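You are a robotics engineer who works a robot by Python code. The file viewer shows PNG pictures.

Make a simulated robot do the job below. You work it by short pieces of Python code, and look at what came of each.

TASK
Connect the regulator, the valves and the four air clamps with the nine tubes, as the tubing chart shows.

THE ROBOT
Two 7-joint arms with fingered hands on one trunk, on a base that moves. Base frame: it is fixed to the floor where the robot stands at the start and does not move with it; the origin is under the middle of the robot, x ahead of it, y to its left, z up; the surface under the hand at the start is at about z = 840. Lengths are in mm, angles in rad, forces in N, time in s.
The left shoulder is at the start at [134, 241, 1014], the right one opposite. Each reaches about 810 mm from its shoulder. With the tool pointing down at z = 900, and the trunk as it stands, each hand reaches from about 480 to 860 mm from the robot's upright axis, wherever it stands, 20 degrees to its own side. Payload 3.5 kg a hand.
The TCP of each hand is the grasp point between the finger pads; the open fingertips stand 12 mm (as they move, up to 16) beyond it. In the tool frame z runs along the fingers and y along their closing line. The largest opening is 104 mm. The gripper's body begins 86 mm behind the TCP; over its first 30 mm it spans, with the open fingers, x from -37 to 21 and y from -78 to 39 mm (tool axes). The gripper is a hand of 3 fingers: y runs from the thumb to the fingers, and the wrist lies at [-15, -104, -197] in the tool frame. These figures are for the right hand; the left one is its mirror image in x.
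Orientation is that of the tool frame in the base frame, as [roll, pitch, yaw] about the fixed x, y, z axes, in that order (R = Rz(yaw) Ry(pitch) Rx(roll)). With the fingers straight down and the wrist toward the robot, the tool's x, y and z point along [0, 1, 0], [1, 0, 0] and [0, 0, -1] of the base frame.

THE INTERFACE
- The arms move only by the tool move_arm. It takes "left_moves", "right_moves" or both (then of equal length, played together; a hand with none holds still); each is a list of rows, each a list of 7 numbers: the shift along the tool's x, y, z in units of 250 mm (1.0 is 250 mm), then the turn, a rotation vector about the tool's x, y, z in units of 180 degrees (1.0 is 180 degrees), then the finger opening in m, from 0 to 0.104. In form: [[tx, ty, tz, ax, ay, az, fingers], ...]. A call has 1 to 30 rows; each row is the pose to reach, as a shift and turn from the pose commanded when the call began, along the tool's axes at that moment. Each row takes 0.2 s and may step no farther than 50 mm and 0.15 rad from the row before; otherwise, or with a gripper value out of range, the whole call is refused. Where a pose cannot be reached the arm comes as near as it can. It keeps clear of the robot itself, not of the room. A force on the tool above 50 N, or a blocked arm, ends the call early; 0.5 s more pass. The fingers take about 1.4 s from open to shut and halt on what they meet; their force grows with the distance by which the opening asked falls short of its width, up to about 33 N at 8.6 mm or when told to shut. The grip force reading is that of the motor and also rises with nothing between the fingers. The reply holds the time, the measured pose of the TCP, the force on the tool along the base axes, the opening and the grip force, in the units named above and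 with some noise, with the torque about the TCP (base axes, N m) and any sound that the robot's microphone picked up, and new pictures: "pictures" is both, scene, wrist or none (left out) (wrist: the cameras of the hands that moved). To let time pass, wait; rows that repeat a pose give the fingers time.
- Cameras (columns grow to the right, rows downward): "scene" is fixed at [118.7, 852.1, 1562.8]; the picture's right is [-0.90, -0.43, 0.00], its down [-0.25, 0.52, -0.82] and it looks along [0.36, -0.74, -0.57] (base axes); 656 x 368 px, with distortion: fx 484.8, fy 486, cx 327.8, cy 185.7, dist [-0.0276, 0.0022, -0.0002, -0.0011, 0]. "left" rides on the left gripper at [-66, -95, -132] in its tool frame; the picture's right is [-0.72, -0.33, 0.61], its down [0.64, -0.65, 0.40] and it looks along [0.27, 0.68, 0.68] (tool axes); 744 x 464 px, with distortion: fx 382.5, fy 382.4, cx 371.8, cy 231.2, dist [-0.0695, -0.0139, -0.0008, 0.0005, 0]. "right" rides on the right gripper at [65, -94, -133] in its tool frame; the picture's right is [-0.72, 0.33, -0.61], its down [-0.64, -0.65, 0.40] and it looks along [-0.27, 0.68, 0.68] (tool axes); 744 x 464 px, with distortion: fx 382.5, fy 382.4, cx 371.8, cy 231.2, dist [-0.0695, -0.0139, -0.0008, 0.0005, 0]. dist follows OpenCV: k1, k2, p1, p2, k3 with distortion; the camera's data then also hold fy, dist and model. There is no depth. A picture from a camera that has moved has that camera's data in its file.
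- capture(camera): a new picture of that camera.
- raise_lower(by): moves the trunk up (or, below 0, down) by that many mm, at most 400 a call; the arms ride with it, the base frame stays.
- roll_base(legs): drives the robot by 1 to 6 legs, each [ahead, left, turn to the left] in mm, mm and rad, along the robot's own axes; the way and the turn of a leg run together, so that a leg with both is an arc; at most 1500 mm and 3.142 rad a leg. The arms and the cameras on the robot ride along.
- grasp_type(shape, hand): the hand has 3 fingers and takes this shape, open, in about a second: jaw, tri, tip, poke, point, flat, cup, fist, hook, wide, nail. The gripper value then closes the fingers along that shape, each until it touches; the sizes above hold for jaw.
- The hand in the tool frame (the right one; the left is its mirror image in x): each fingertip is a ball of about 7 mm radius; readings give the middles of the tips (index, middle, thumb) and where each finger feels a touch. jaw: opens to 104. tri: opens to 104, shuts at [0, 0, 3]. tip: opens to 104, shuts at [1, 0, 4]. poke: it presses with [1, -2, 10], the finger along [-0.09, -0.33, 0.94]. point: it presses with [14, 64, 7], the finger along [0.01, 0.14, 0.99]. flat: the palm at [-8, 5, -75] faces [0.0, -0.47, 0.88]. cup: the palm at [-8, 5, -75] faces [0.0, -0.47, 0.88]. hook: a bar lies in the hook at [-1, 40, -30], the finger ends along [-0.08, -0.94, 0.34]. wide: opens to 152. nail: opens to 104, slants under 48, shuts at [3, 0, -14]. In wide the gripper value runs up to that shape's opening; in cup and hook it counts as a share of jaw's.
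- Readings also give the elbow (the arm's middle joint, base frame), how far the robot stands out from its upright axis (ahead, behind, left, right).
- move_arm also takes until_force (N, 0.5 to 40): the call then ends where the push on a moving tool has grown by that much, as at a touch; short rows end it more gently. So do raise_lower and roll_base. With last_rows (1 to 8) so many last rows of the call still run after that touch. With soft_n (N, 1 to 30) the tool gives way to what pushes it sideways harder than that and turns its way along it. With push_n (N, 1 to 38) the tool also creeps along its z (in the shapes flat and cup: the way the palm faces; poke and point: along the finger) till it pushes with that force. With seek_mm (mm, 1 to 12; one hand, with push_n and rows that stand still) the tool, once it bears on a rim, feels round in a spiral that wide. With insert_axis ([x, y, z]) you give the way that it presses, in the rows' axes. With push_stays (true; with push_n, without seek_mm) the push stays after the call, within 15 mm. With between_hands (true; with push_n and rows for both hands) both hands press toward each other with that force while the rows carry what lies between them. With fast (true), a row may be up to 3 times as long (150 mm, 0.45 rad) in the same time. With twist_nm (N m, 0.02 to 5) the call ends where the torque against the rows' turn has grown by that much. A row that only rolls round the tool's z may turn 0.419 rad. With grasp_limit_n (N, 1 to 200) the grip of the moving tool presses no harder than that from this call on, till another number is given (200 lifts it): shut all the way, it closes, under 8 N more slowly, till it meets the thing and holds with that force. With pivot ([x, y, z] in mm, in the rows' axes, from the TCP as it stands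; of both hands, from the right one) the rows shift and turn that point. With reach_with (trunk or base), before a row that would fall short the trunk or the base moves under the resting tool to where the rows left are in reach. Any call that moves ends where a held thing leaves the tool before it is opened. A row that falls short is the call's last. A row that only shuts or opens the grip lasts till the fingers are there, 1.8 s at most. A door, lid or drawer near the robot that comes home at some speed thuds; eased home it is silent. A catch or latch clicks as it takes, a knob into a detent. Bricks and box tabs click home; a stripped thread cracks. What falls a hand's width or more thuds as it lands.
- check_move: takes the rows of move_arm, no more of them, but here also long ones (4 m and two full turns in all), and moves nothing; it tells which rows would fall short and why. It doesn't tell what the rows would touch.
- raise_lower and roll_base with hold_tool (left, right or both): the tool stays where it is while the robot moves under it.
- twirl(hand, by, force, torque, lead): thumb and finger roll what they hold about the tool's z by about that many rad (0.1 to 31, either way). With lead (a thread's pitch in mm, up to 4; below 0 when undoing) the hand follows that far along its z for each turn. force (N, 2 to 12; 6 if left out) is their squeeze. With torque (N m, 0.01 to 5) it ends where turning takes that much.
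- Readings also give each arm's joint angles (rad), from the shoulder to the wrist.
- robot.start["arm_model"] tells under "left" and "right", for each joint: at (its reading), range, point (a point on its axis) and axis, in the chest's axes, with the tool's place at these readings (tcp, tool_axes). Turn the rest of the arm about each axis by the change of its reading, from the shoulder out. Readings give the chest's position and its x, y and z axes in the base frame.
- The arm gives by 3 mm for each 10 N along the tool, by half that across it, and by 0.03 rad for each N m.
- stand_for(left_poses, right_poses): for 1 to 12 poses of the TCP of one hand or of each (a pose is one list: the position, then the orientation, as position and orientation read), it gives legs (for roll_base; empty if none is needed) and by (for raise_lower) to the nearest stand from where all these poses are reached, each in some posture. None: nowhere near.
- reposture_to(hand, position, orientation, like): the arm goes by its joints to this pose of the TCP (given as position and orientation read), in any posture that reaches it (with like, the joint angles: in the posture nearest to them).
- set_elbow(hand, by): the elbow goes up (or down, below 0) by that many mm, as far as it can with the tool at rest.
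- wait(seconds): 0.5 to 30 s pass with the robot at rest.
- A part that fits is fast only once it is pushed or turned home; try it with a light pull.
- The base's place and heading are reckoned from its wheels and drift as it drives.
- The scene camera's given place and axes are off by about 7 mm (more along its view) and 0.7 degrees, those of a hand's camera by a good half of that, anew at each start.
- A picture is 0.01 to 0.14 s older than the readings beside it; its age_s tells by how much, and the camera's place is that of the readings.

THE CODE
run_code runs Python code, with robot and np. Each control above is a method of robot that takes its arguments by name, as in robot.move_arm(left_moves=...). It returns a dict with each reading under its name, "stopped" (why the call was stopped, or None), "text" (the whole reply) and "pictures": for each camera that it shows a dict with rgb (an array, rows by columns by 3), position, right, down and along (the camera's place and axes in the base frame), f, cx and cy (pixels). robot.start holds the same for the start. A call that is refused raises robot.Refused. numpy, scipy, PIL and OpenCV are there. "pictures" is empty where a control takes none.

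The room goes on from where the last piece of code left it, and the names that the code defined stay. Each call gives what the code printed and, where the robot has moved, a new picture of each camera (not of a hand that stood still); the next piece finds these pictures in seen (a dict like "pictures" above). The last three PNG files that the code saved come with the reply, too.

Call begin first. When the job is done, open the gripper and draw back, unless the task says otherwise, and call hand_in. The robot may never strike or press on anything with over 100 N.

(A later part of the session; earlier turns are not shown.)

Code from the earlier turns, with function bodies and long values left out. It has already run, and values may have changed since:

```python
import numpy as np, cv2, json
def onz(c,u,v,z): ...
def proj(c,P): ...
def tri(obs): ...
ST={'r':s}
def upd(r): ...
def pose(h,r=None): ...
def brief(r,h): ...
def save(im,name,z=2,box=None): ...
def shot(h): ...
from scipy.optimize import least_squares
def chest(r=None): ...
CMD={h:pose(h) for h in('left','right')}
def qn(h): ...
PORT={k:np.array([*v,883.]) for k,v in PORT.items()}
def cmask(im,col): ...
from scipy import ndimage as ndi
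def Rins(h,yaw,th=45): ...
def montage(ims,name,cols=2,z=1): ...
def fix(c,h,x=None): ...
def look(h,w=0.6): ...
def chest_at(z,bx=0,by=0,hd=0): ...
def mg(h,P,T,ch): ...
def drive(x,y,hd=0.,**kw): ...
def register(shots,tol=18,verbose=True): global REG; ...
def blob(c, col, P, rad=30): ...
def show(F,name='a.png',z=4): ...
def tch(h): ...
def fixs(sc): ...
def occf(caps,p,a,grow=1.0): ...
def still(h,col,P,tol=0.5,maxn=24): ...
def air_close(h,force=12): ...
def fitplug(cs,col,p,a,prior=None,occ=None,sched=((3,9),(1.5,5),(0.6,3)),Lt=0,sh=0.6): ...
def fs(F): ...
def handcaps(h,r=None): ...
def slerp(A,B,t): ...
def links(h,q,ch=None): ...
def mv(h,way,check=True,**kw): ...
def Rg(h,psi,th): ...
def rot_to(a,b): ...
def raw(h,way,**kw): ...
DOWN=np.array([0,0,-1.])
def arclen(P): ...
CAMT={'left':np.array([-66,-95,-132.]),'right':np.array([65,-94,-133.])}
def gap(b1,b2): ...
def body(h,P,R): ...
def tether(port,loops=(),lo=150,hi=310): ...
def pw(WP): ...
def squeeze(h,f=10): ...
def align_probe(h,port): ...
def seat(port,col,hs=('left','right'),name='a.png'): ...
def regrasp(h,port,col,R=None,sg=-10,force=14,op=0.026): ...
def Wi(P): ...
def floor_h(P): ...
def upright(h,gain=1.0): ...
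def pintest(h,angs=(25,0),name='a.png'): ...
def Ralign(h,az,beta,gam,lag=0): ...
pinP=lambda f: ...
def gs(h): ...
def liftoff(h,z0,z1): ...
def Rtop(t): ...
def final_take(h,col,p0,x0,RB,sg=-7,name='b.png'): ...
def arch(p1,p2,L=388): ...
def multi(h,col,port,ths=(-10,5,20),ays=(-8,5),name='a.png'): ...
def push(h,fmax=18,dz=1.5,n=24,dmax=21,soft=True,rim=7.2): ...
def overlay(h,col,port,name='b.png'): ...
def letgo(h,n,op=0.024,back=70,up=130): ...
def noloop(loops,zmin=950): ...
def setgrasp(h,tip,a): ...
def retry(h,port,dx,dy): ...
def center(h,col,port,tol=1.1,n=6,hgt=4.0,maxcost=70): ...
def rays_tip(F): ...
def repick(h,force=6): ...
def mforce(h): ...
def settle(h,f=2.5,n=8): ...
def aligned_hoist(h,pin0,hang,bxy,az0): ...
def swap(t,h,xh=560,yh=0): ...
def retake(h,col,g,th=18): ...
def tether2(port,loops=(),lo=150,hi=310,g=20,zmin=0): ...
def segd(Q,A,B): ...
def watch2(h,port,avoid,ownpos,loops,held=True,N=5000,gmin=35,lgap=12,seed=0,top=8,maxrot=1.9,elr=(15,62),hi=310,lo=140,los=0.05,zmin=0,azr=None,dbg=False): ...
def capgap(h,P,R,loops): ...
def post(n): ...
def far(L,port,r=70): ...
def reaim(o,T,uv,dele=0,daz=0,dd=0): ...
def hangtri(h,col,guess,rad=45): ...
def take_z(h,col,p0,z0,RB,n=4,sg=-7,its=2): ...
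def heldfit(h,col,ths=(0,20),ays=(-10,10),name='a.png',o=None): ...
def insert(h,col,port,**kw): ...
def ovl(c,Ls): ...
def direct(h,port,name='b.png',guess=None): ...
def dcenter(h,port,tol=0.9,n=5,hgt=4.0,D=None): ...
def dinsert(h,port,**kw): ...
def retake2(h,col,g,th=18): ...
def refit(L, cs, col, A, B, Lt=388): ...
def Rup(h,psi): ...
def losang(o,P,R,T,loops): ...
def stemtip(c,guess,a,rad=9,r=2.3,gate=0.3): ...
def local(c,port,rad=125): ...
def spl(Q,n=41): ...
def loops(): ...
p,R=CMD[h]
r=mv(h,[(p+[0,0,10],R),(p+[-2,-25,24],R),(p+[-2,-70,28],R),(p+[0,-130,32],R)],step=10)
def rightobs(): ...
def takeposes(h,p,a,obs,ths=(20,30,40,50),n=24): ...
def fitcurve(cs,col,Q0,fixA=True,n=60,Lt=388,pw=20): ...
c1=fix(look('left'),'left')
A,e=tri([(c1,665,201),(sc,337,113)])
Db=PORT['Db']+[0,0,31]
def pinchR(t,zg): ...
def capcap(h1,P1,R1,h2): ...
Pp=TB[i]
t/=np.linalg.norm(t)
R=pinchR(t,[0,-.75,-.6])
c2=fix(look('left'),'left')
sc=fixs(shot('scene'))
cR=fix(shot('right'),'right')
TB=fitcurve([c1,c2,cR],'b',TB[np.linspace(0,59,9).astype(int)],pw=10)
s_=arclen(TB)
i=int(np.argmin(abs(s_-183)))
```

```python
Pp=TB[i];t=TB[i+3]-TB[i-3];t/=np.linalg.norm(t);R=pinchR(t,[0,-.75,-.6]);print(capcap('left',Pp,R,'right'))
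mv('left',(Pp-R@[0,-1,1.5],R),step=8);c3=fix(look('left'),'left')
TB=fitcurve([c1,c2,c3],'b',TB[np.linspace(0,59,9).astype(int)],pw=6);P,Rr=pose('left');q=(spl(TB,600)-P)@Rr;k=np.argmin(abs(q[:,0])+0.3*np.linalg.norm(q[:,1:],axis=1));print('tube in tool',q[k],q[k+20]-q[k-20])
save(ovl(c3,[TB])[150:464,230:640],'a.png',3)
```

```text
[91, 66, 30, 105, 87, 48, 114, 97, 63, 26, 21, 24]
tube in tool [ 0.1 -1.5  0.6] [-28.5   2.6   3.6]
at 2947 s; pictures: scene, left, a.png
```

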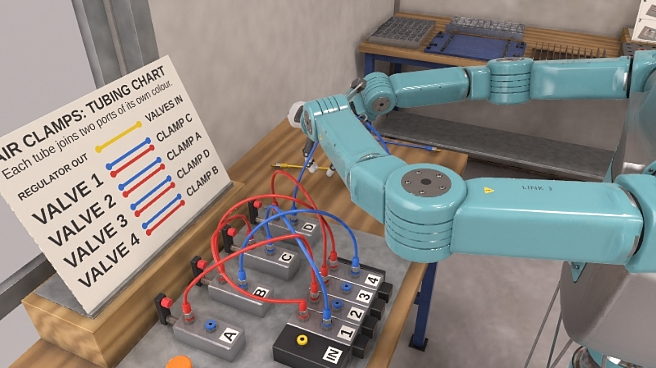

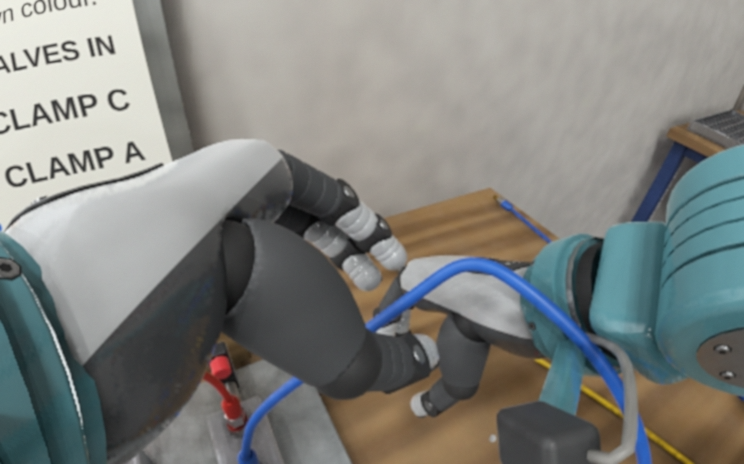

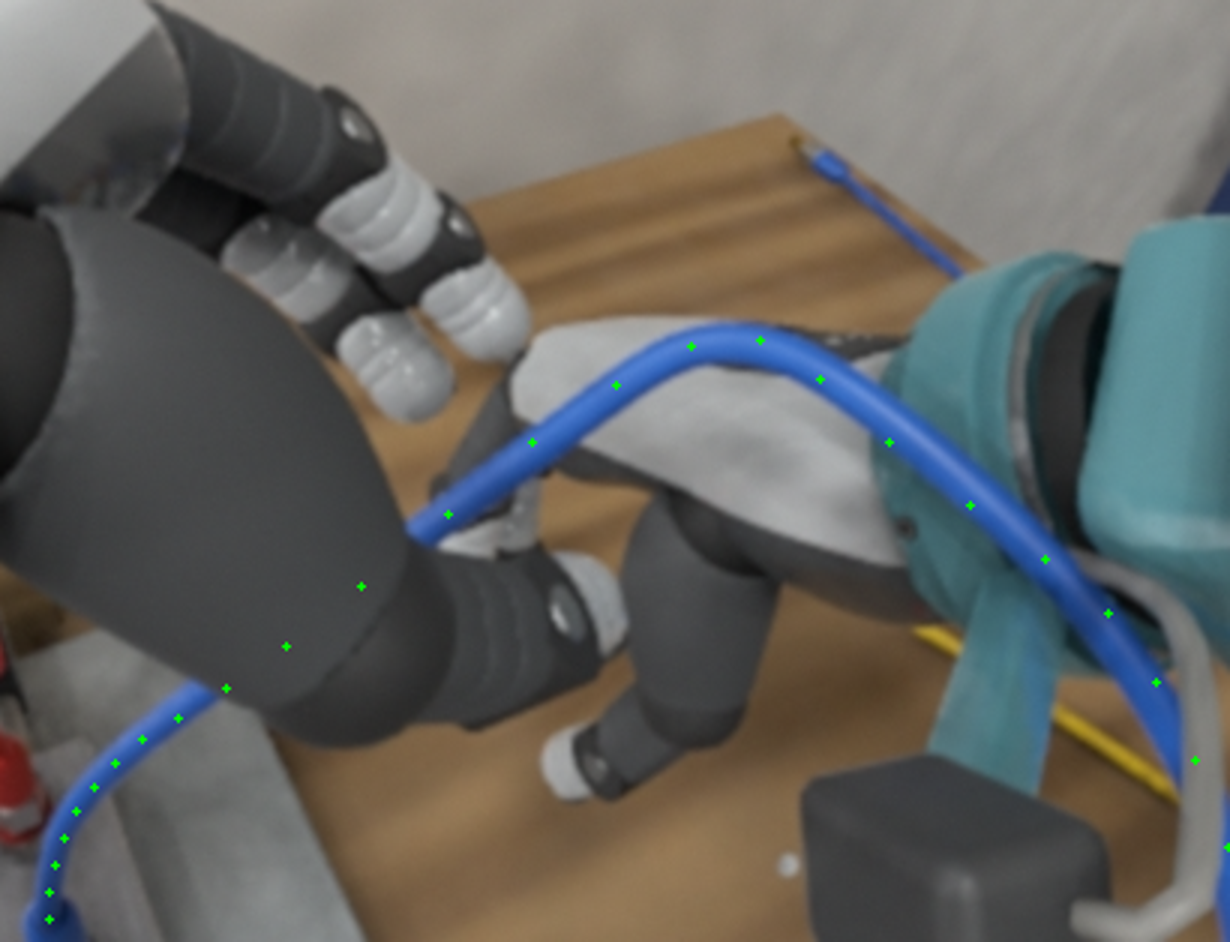

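```python
mv('left',[(*CMD['left'],0.0),(*CMD['left'],0.0)],grasp_limit_n=4);upd(robot.wait(seconds=.5));print(tch('left'))
assert ST['r'].get('left_touch')
p,R=CMD['right'];r=mv('right',(p+[5,-15,-65],R),step=5,until_force=4,strict=False);print(brief(r,'right'),gs('left'))
upd(robot.wait(seconds=1));look('left');
```

```text
t2949 None g4.3 w0.0 T[0.01, 0.01, -0.01]
Traceback (most recent call last):
  File "code324", line 2, in <module>
    assert ST['r'].get('left_touch')
           ~~~~~~~~~~~^^^^^^^^^^^^^^
AssertionError
at 2950 s; pictures: scene, left
```

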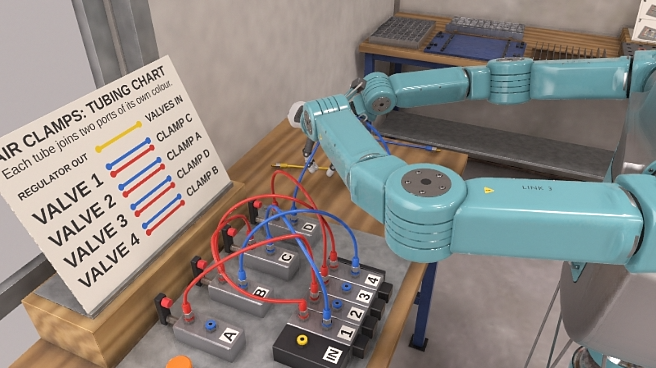

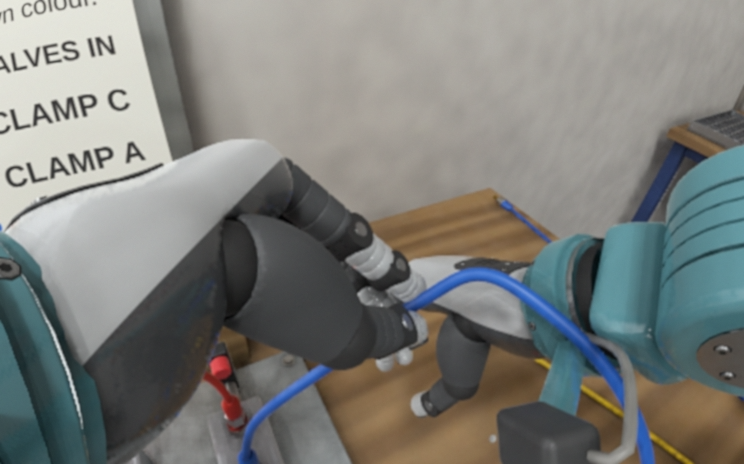

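```python
c4=fix(look('left'),'left');sc=fixs(shot('scene'));cR=fix(shot('right'),'right')
montage([cv2.resize(c4['rgb'][230:390,310:470],(640,640),interpolation=cv2.INTER_CUBIC),cv2.resize(sc['rgb'][105:185,275:355],(640,640),interpolation=cv2.INTER_CUBIC)],'a.png',2)
print(ST['r']['left_fingertips'],tch('left'));save(cR['rgb'],'b.png')
```

```text
[[-10.0, 2.1, 3.5], [8.0, 5.3, 4.9], [-0.2, -12.5, 4.0]] t2951 None g4.1 w0.0 T[0.03, 0.0, 0.0]
at 2951 s; pictures: scene, a.png, b.png
```

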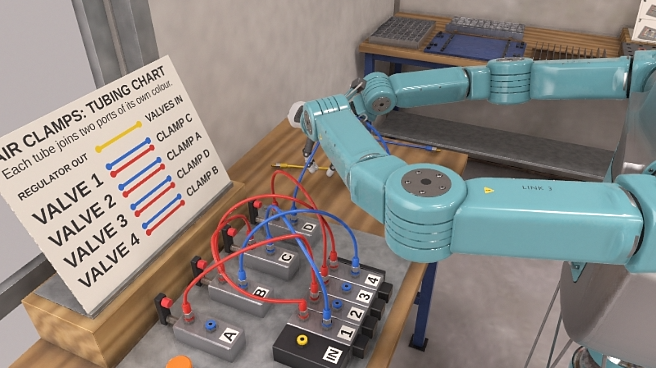

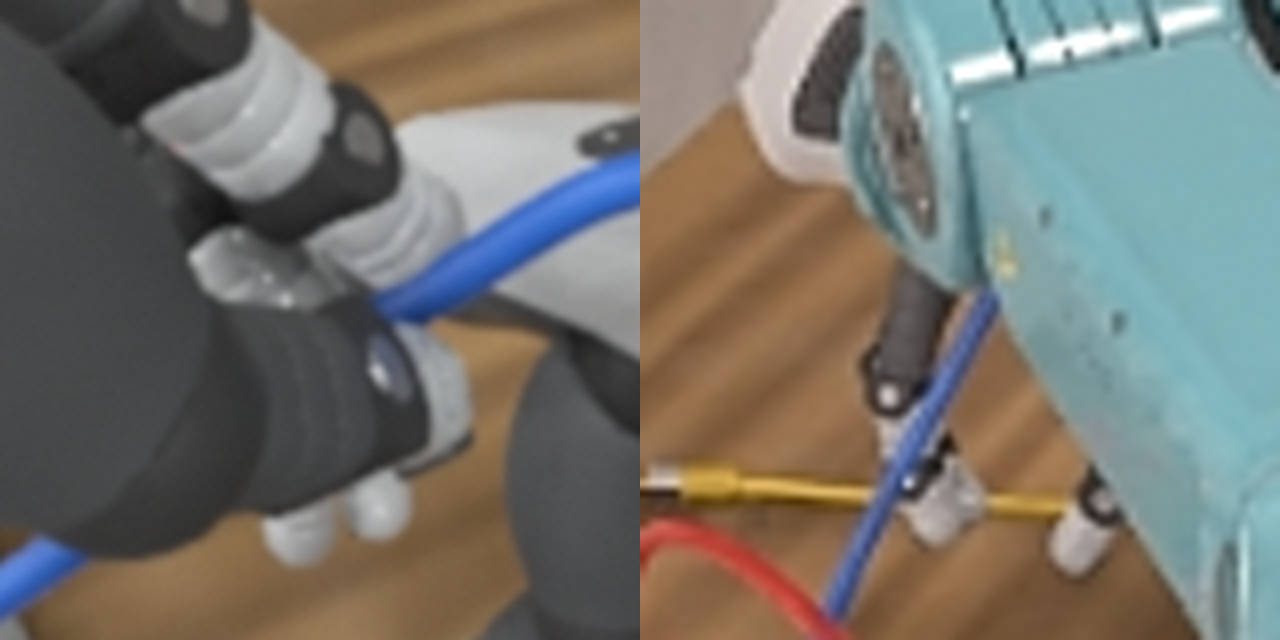

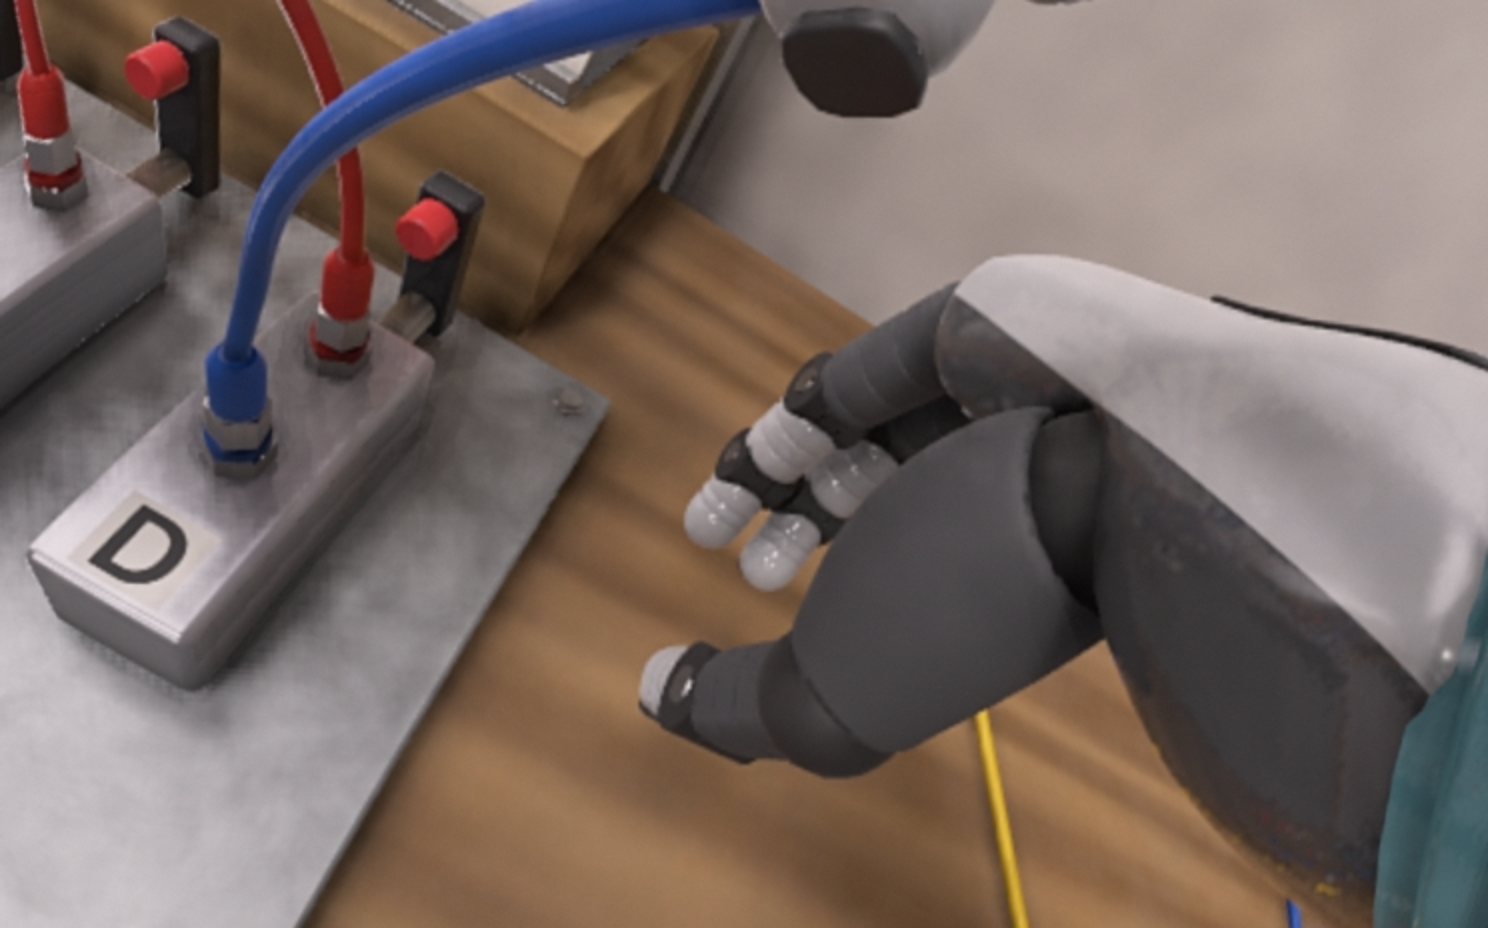

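```python
p,R=CMD['right'];r=mv('right',(p+[0,-20,-65],R),step=5,until_force=4,strict=False);print(brief(r,'right'),ST['r']['left_fingertips'])
upd(robot.wait(seconds=1));c5=fix(look('left'),'left');save(c5['rgb'],'a.png')
```

```text
t2954 right p[520.9  51.3 895.2] F[0.2 1.1 0.3] w26.1 g0.1 stop:None [[-10.0, 2.1, 3.5], [8.0, 5.3, 4.9], [-0.2, -12.5, 4.0]]
at 2956 s; pictures: scene, right, a.png
```

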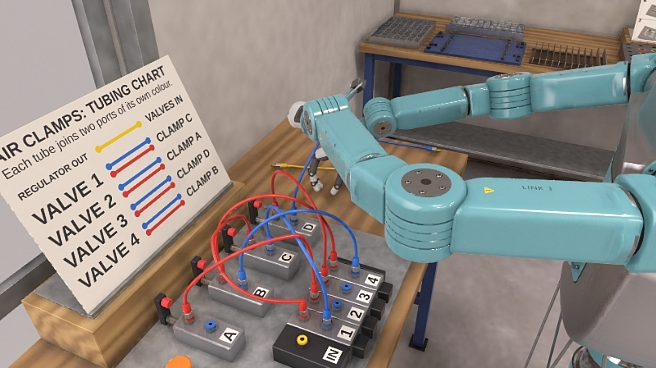

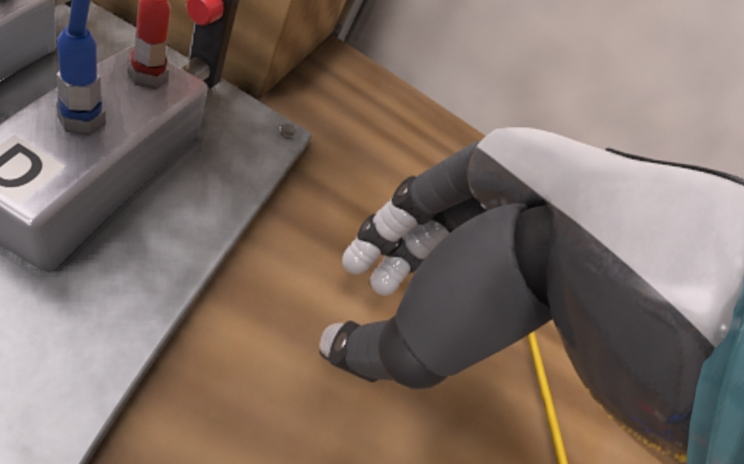

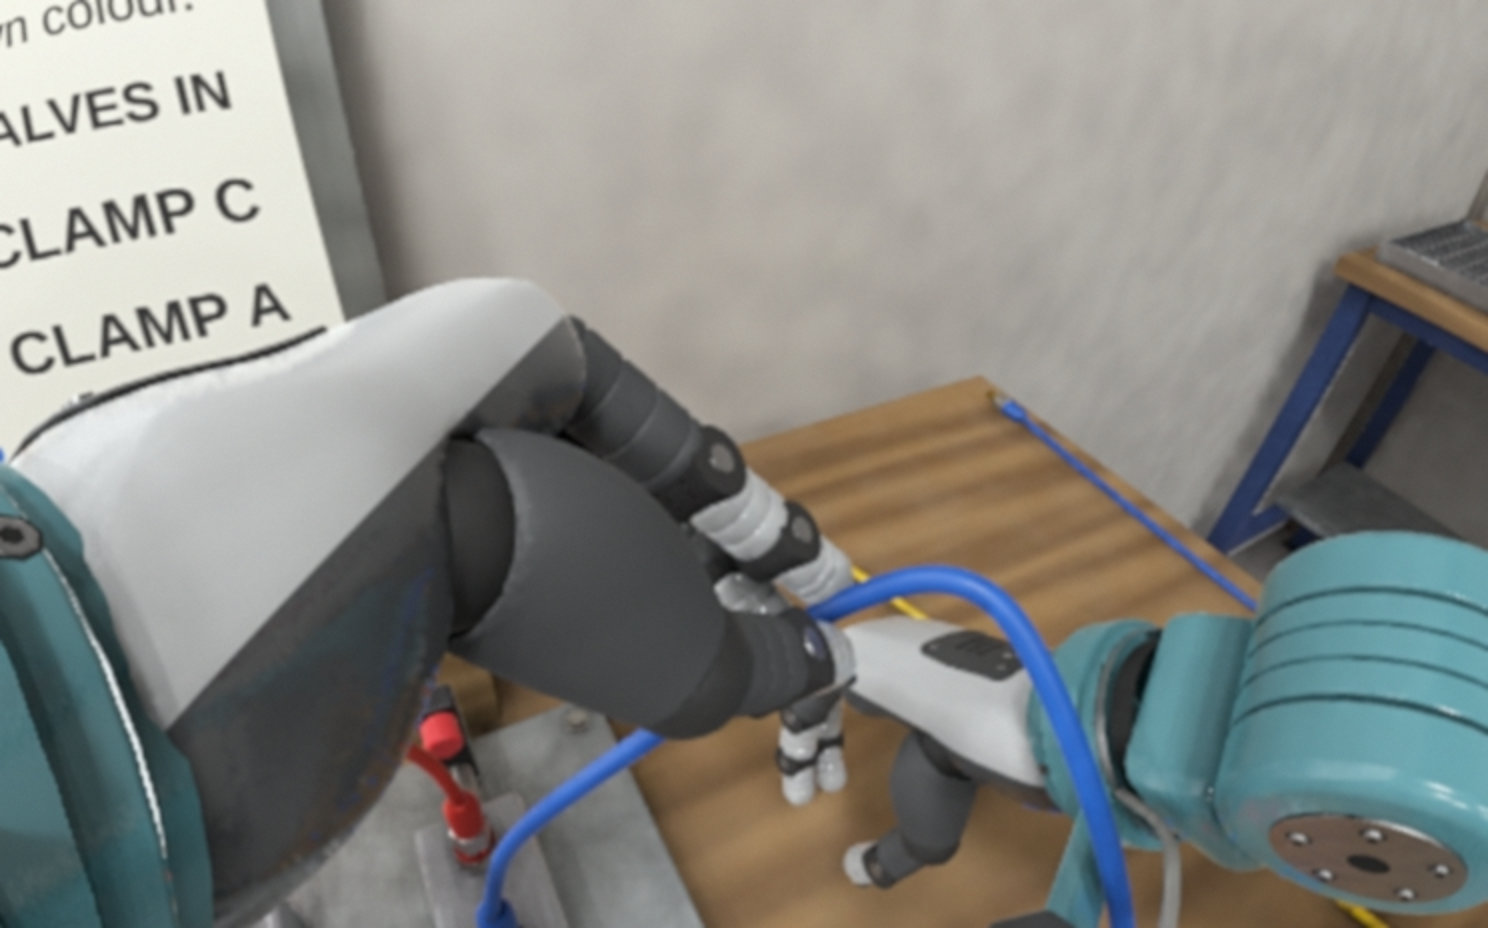

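```python
for k in range(3):
    p,R=CMD['right'];r=mv('right',(p+[-5,-55,0],R),step=4,until_force=3,strict=False);print(brief(r,'right'),r['left_contact_force'])
    if np.linalg.norm(pose('right')[0]-p)<45: break
upd(robot.wait(seconds=1));c5=fix(look('left'),'left');save(c5['rgb'],'a.png')
```

```text
t2959 right p[514.3  -2.6 895.3] F[-0.3  0.2 -0.6] w26.1 g0.2 stop:None [-0.3, 0.0, 0.0]
t2963 right p[512.1 -58.  894.5] F[-0.1  0.8 -0.4] w26.1 g0.0 stop:None [0.2, -0.2, 1.2]
t2966 right p[ 506.1 -113.6  893.4] F[ 0.2  0.2 -1. ] w26.1 g0.1 stop:None [-0.2, 1.1, -0.7]
at 2968 s; pictures: scene, right, a.png
```

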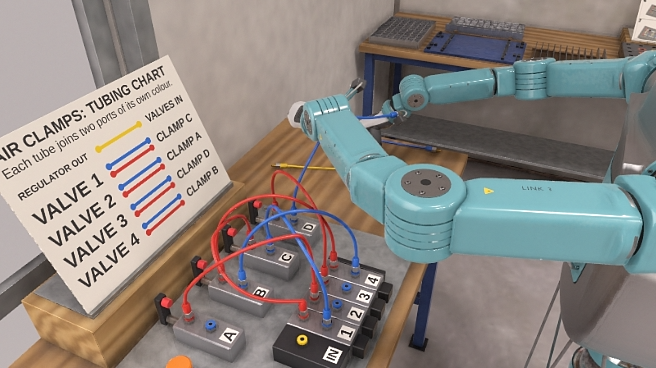

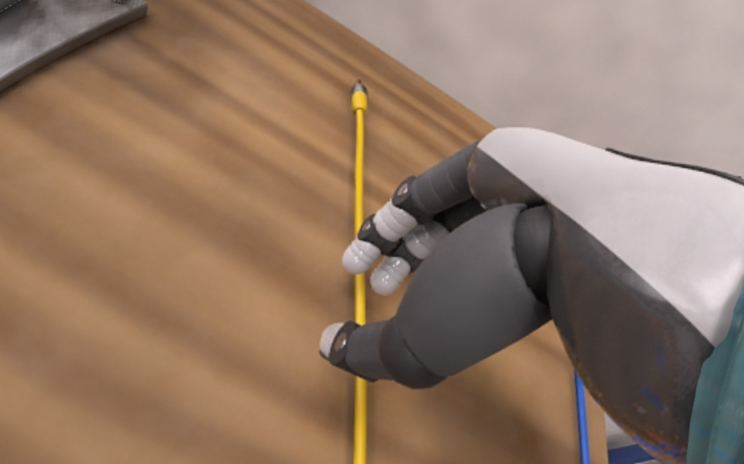

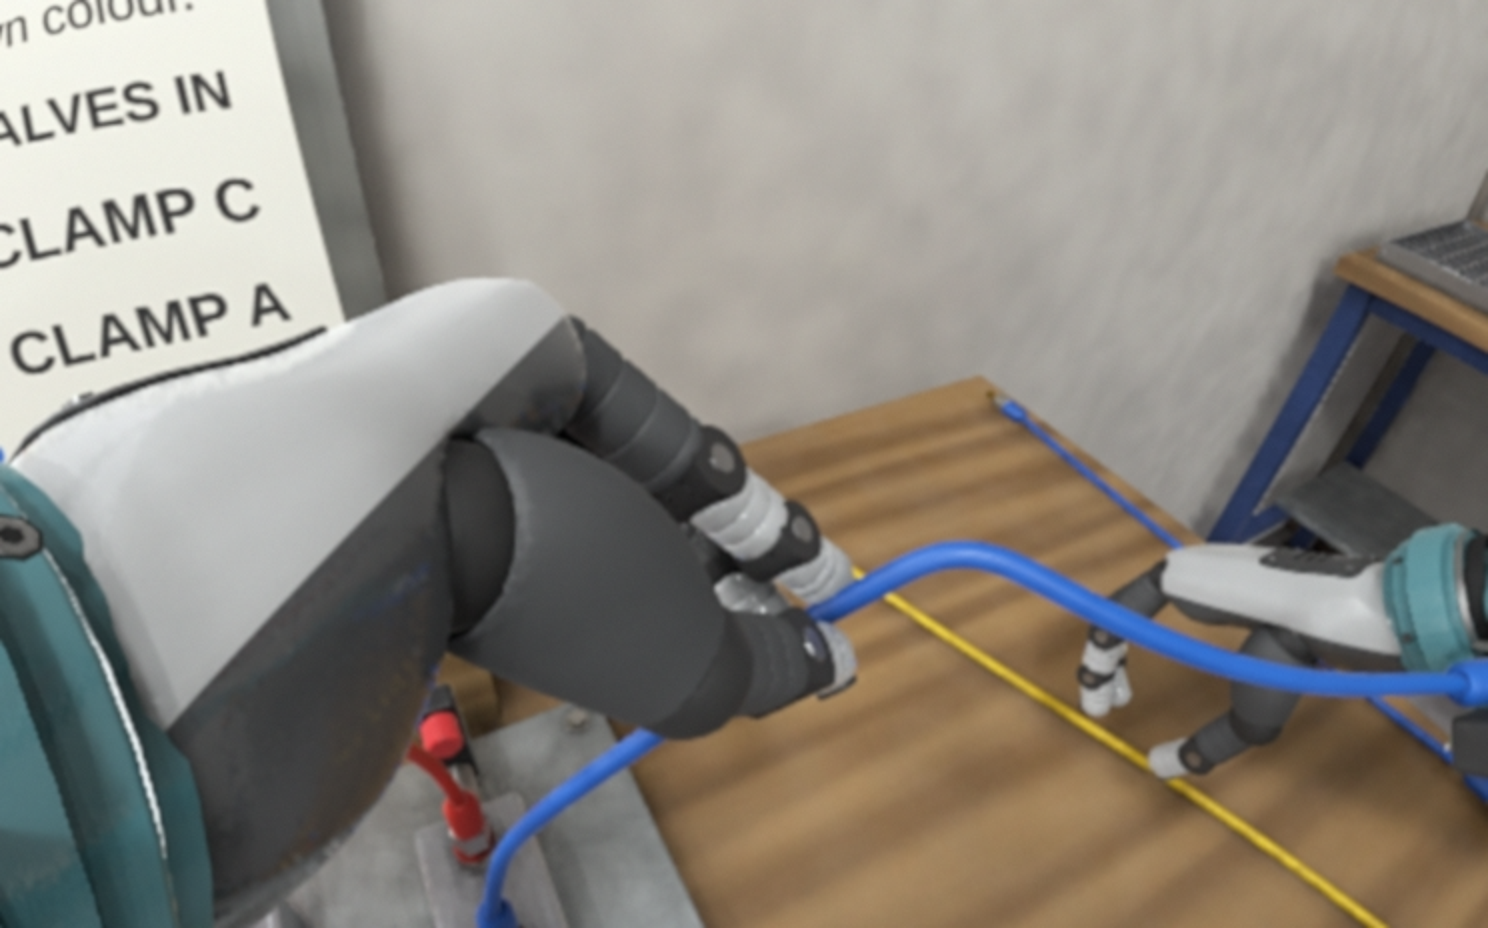

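```python
p,R=CMD['right'];r=mv('right',(p+[0,-60,0],R),step=3,until_force=3,strict=False);print(brief(r,'right'),r['left_contact_force'])
upd(robot.wait(seconds=3));c5=fix(look('left'),'left');save(c5['rgb'],'a.png');print(ST['r']['left_fingertips'])
```

```text
t2972 right p[ 506.7 -173.6  893.7] F[ 0.1 -0.4 -0.1] w26.1 g0.0 stop:None [-0.1, 0.2, -0.1]
[[-10.6, 2.3, 4.1], [8.0, 5.3, 4.9], [-0.2, -12.5, 4.0]]
at 2976 s; pictures: scene, right, a.png
```

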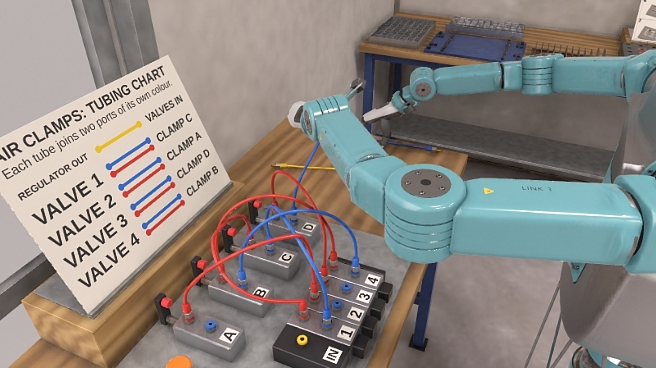

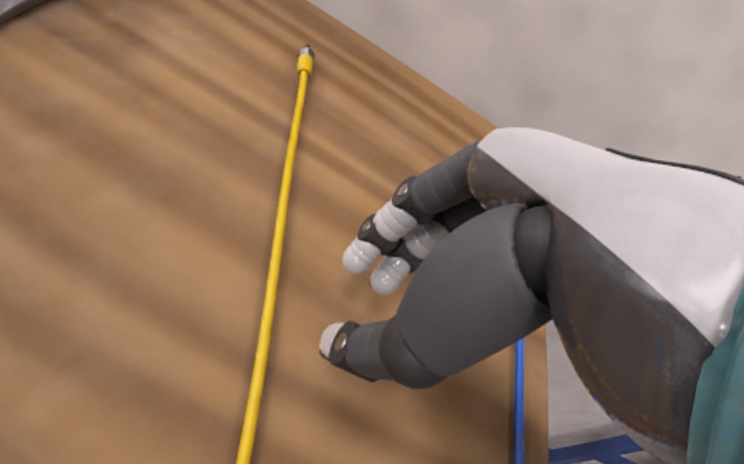

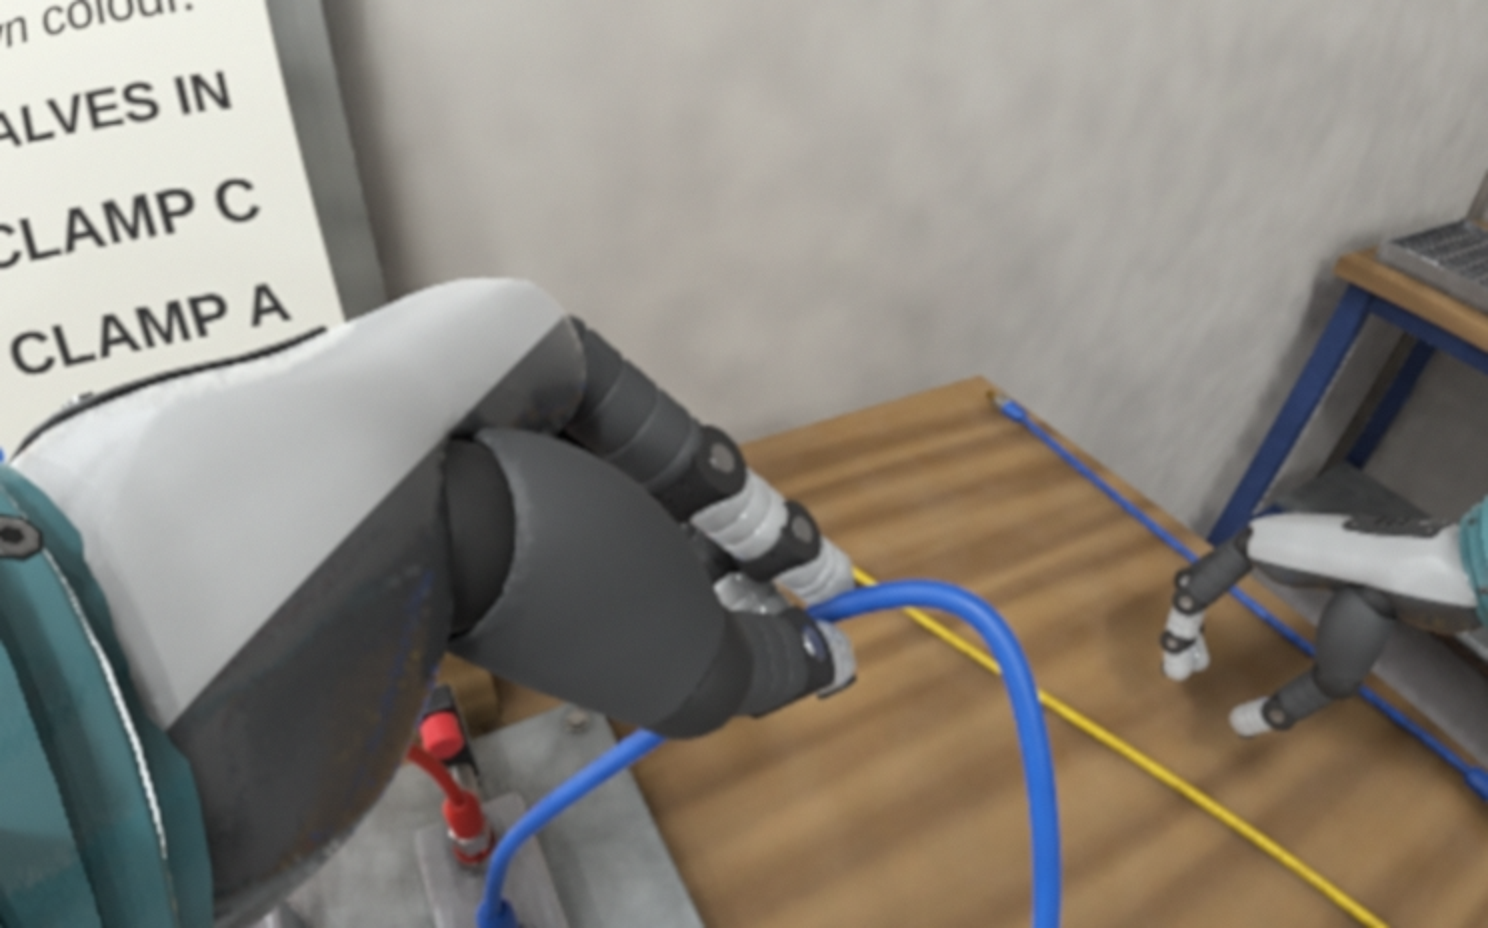

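```python
mv('right',[(np.array([480,-175,980.]),CMD['right'][1],0.034),(np.array([440,-110,1010.]),Rins('right',85,55))],step=14,astep=0.07)
upd(robot.wait(seconds=3));ca=fix(look('right'),'right');save(ca['rgb'],'a.png')
```

```text
at 2986 s; pictures: scene, right, a.png
```

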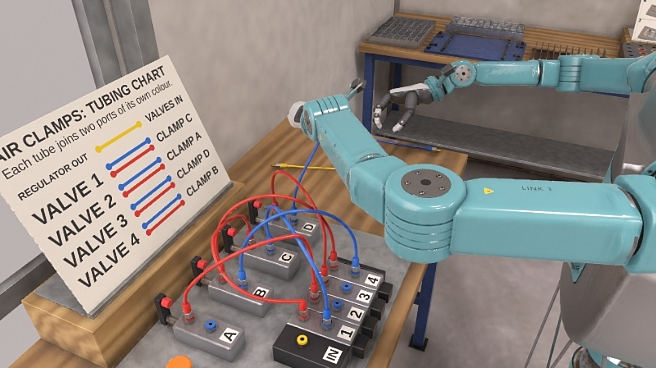

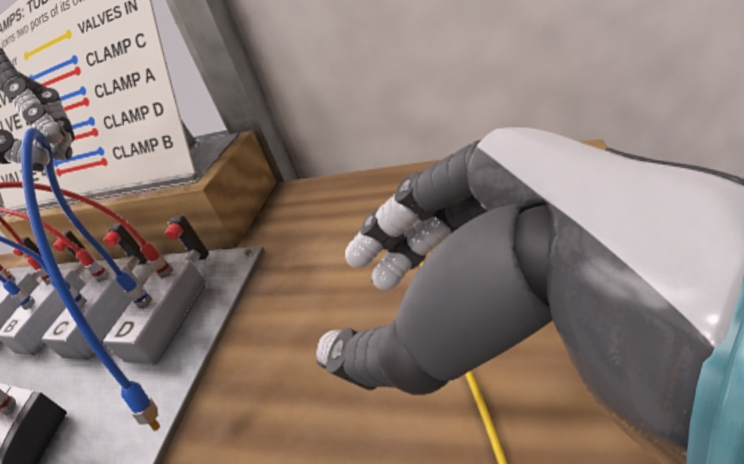

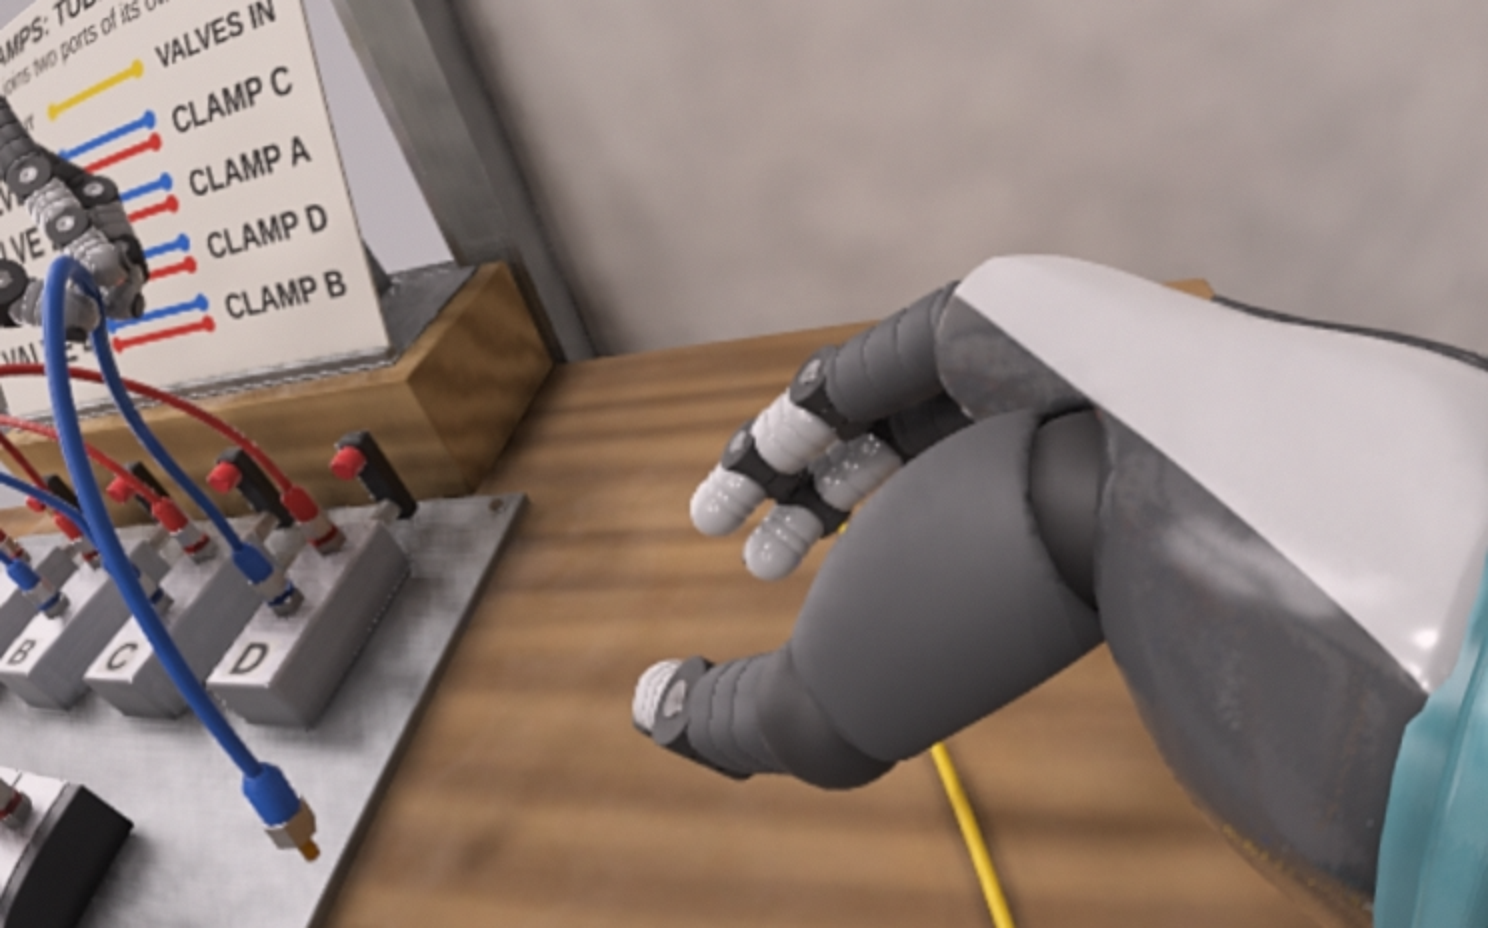

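```python
g=onz(ca,136,398,950);print(g)
Rv=Rins('right',90,50);mv('right',(g-Rv@[25,-60,115],Rv),step=14);cb=fix(look('right'),'right')
bs=[blob(x,'b',g,45) for x in(ca,cb)];P0,e=tri([(x,b[0],b[1]) for x,b in zip((ca,cb),bs)]);print(P0,e);assert max(e)<3
cb=still('right','b',P0)
mv('right',[(P0-Rv@[30,40,115],Rv),(P0-Rv@[35,115,85],Rv)]);cc=fix(look('right'),'right')
F=fitplug([cb,cc],'b',P0-[0,0,9],DOWN,lambda p,a:list(a[:2]*3));print(fs(F));show(F,'b.png')
def leftobs():
    sh,el,wr=links('left',qn('left'));return body('left',*pose('left'))+[(el+(wr-el)*t,62-18*t) for t in np.linspace(0,1,8)]
RB=rot_to(DOWN,F['a'])@Rg('right',0,18);gp=F['p']-8*F['a']-RB@np.array([0.3,-0.8,3.3]);print(gap(body('right',gp,RB),leftobs()),mg('right',gp,RB,chest()))
```

```text
[399.1  48.6 950. ]
[402.7  63.4 940.4] [0.5, 0.5]
p[400.5  64.3 930.7] a[-10.8   2.1 -56.2] cost 9.1 off[0.3, 0.3] dr[-0.3 -0. ] b[0.5, 0.54]
63.87076617333042 0.78
at 2992 s; pictures: scene, right, b.png
```

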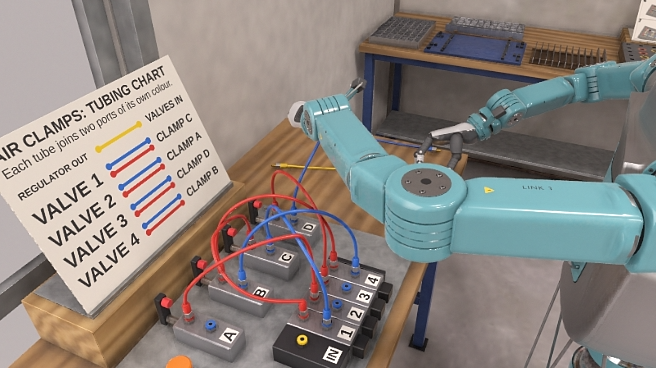

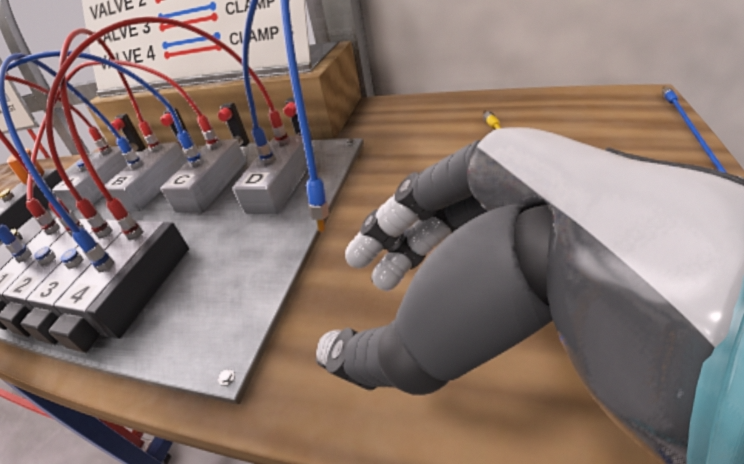

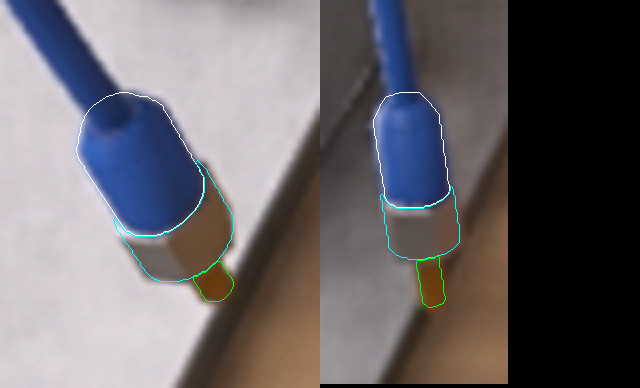

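```python
def take_ax(h,col,F,RB,sg=-8,force=10):
    m=1 if h=='right' else -1;a0=F['a'].copy();z0=F['p'][2];p0=F['p'].copy();ap=lambda p:p+sg*a0-RB@np.array([0.3*m,-0.8,3.3]);n=np.array([0,m,0.]);gp=ap(p0)
    pr=lambda p,a:list((a-a0)*40)+[(p[2]-z0)*3]
    mv(h,[(gp-n*75+[0,0,10],RB,0.032),(gp-n*40,RB)]);c3=still(h,col,p0-a0*10,0.8,8)
    F2=fitplug([c3],col,p0,a0,pr,sched=((3,9),(2,6),(0.6,3)));print('40 off',fs(F2));assert F2['cost']<40
    mv(h,(CMD[h][0]+ap(F2['p'])-pose(h)[0],RB),step=10);p0=F2['p']
    for it in range(3):
        E=[]
        for i in range(2):
            fc=fix(look(h,0.5),h);F2=fitplug([fc],col,p0,a0,pr,occ=[occf(handcaps(h)[:3],p0,a0)],sched=((2,6),(1.5,5),(0.6,3)));p0=F2['p'];E.append(ap(p0)-pose(h)[0])
        e=np.mean(E,0);print(p0,e,'%.1f'%F2['cost'])
        if np.linalg.norm(e)<1.5: break
        p,R=CMD[h];raw(h,[(p+e,R)]*2)
    if F2['cost']<15 and np.linalg.norm(e)<3.5: air_close(h,force);return True
    return False
am=(DOWN+F['a']*1.5);RB=rot_to(DOWN,am/np.linalg.norm(am))@Rg('right',0,18)
print(take_ax('right','b',F,RB),gs('right'))
```

```text
40 off p[400.5  63.5 930.7] a[-10.7   2.1 -56.3] cost 1.3 off[0.0] dr[-0.2] b[0.39]
[400.9  64.9 930.7] [-2.6  4.3  0.1] 0.3
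[401.3  65.7 930.7] [1.  1.8 0.9] 0.4
[401.8  66.2 930.7] [ 1.4 -0.3  0.5] 0.2
t3003 [[5.3, 3.8, 1.8], [-5.6, 6.1, 3.7], [-0.7, -4.8, 2.6]] g6.1 w3.4 T[0.01, 0.05, -0.02]
t3004 [[5.1, 3.4, 1.1], [-7.4, 7.0, 4.8], [-0.9, -4.5, 3.3]] g9.8 w3.9 T[0.0, -0.01, 0.0]
True z [1.1, 4.8, 3.3] w3.9
at 3004 s; pictures: scene, right
```

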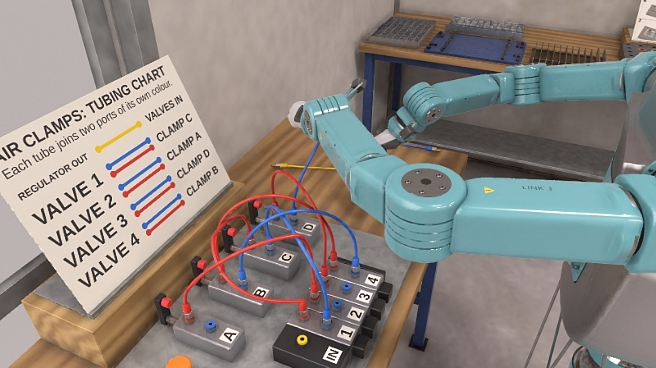

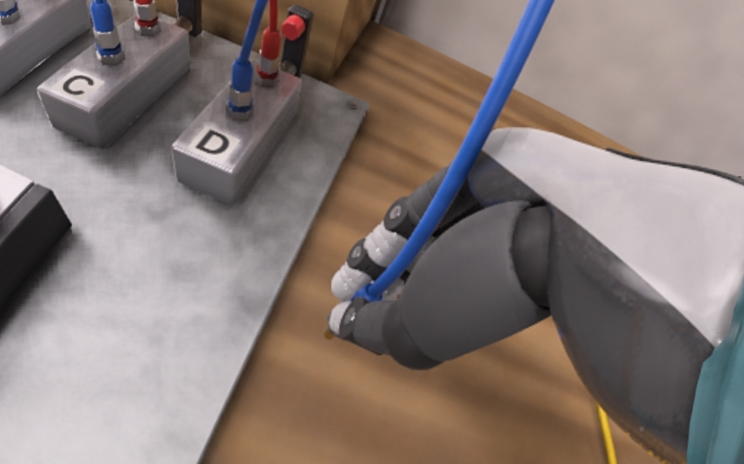

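```python
p,R=CMD['left'];mv('left',[(p,R,0.036),(p,R,0.036)],strict=False)
r=mv('left',(p-R@[0,0,90],R),step=8,until_force=4,strict=False);print(brief(r,'left'),gs('right'))
mv('left',(np.array([430,330,1200.]),Rg('left',0,25)),step=16,astep=0.08)
mv('right',(np.array([390,140,1040.]),Rg('right',-15,14)),step=8,astep=0.05);print(gs('right'))
drive(-235,330,hold_tool='right');print(gs('right'),pose('right')[0])
cL=fix(look('left'),'left');cR=fix(shot('right'),'right');register([cL,cR],tol=22)
```

```text
t3010 left p[ 493.2  174.1 1151.9] F[ 0.4  0.1 -0.2] w36.4 g0.1 stop:None z [4.9, 4.4, 3.3] w1.6
z [3.8, 5.1, 2.5] w0.7
base [-242.3, 335.6, 0.007] None []
z [6.5, 4.3, 3.2] w0.7 [ 391.7  145.6 1040.2]
REG [-34.22, 59.18, 0.12, 4.67] n 5 rms 0.13
at 3023 s; pictures: scene, right, left
```

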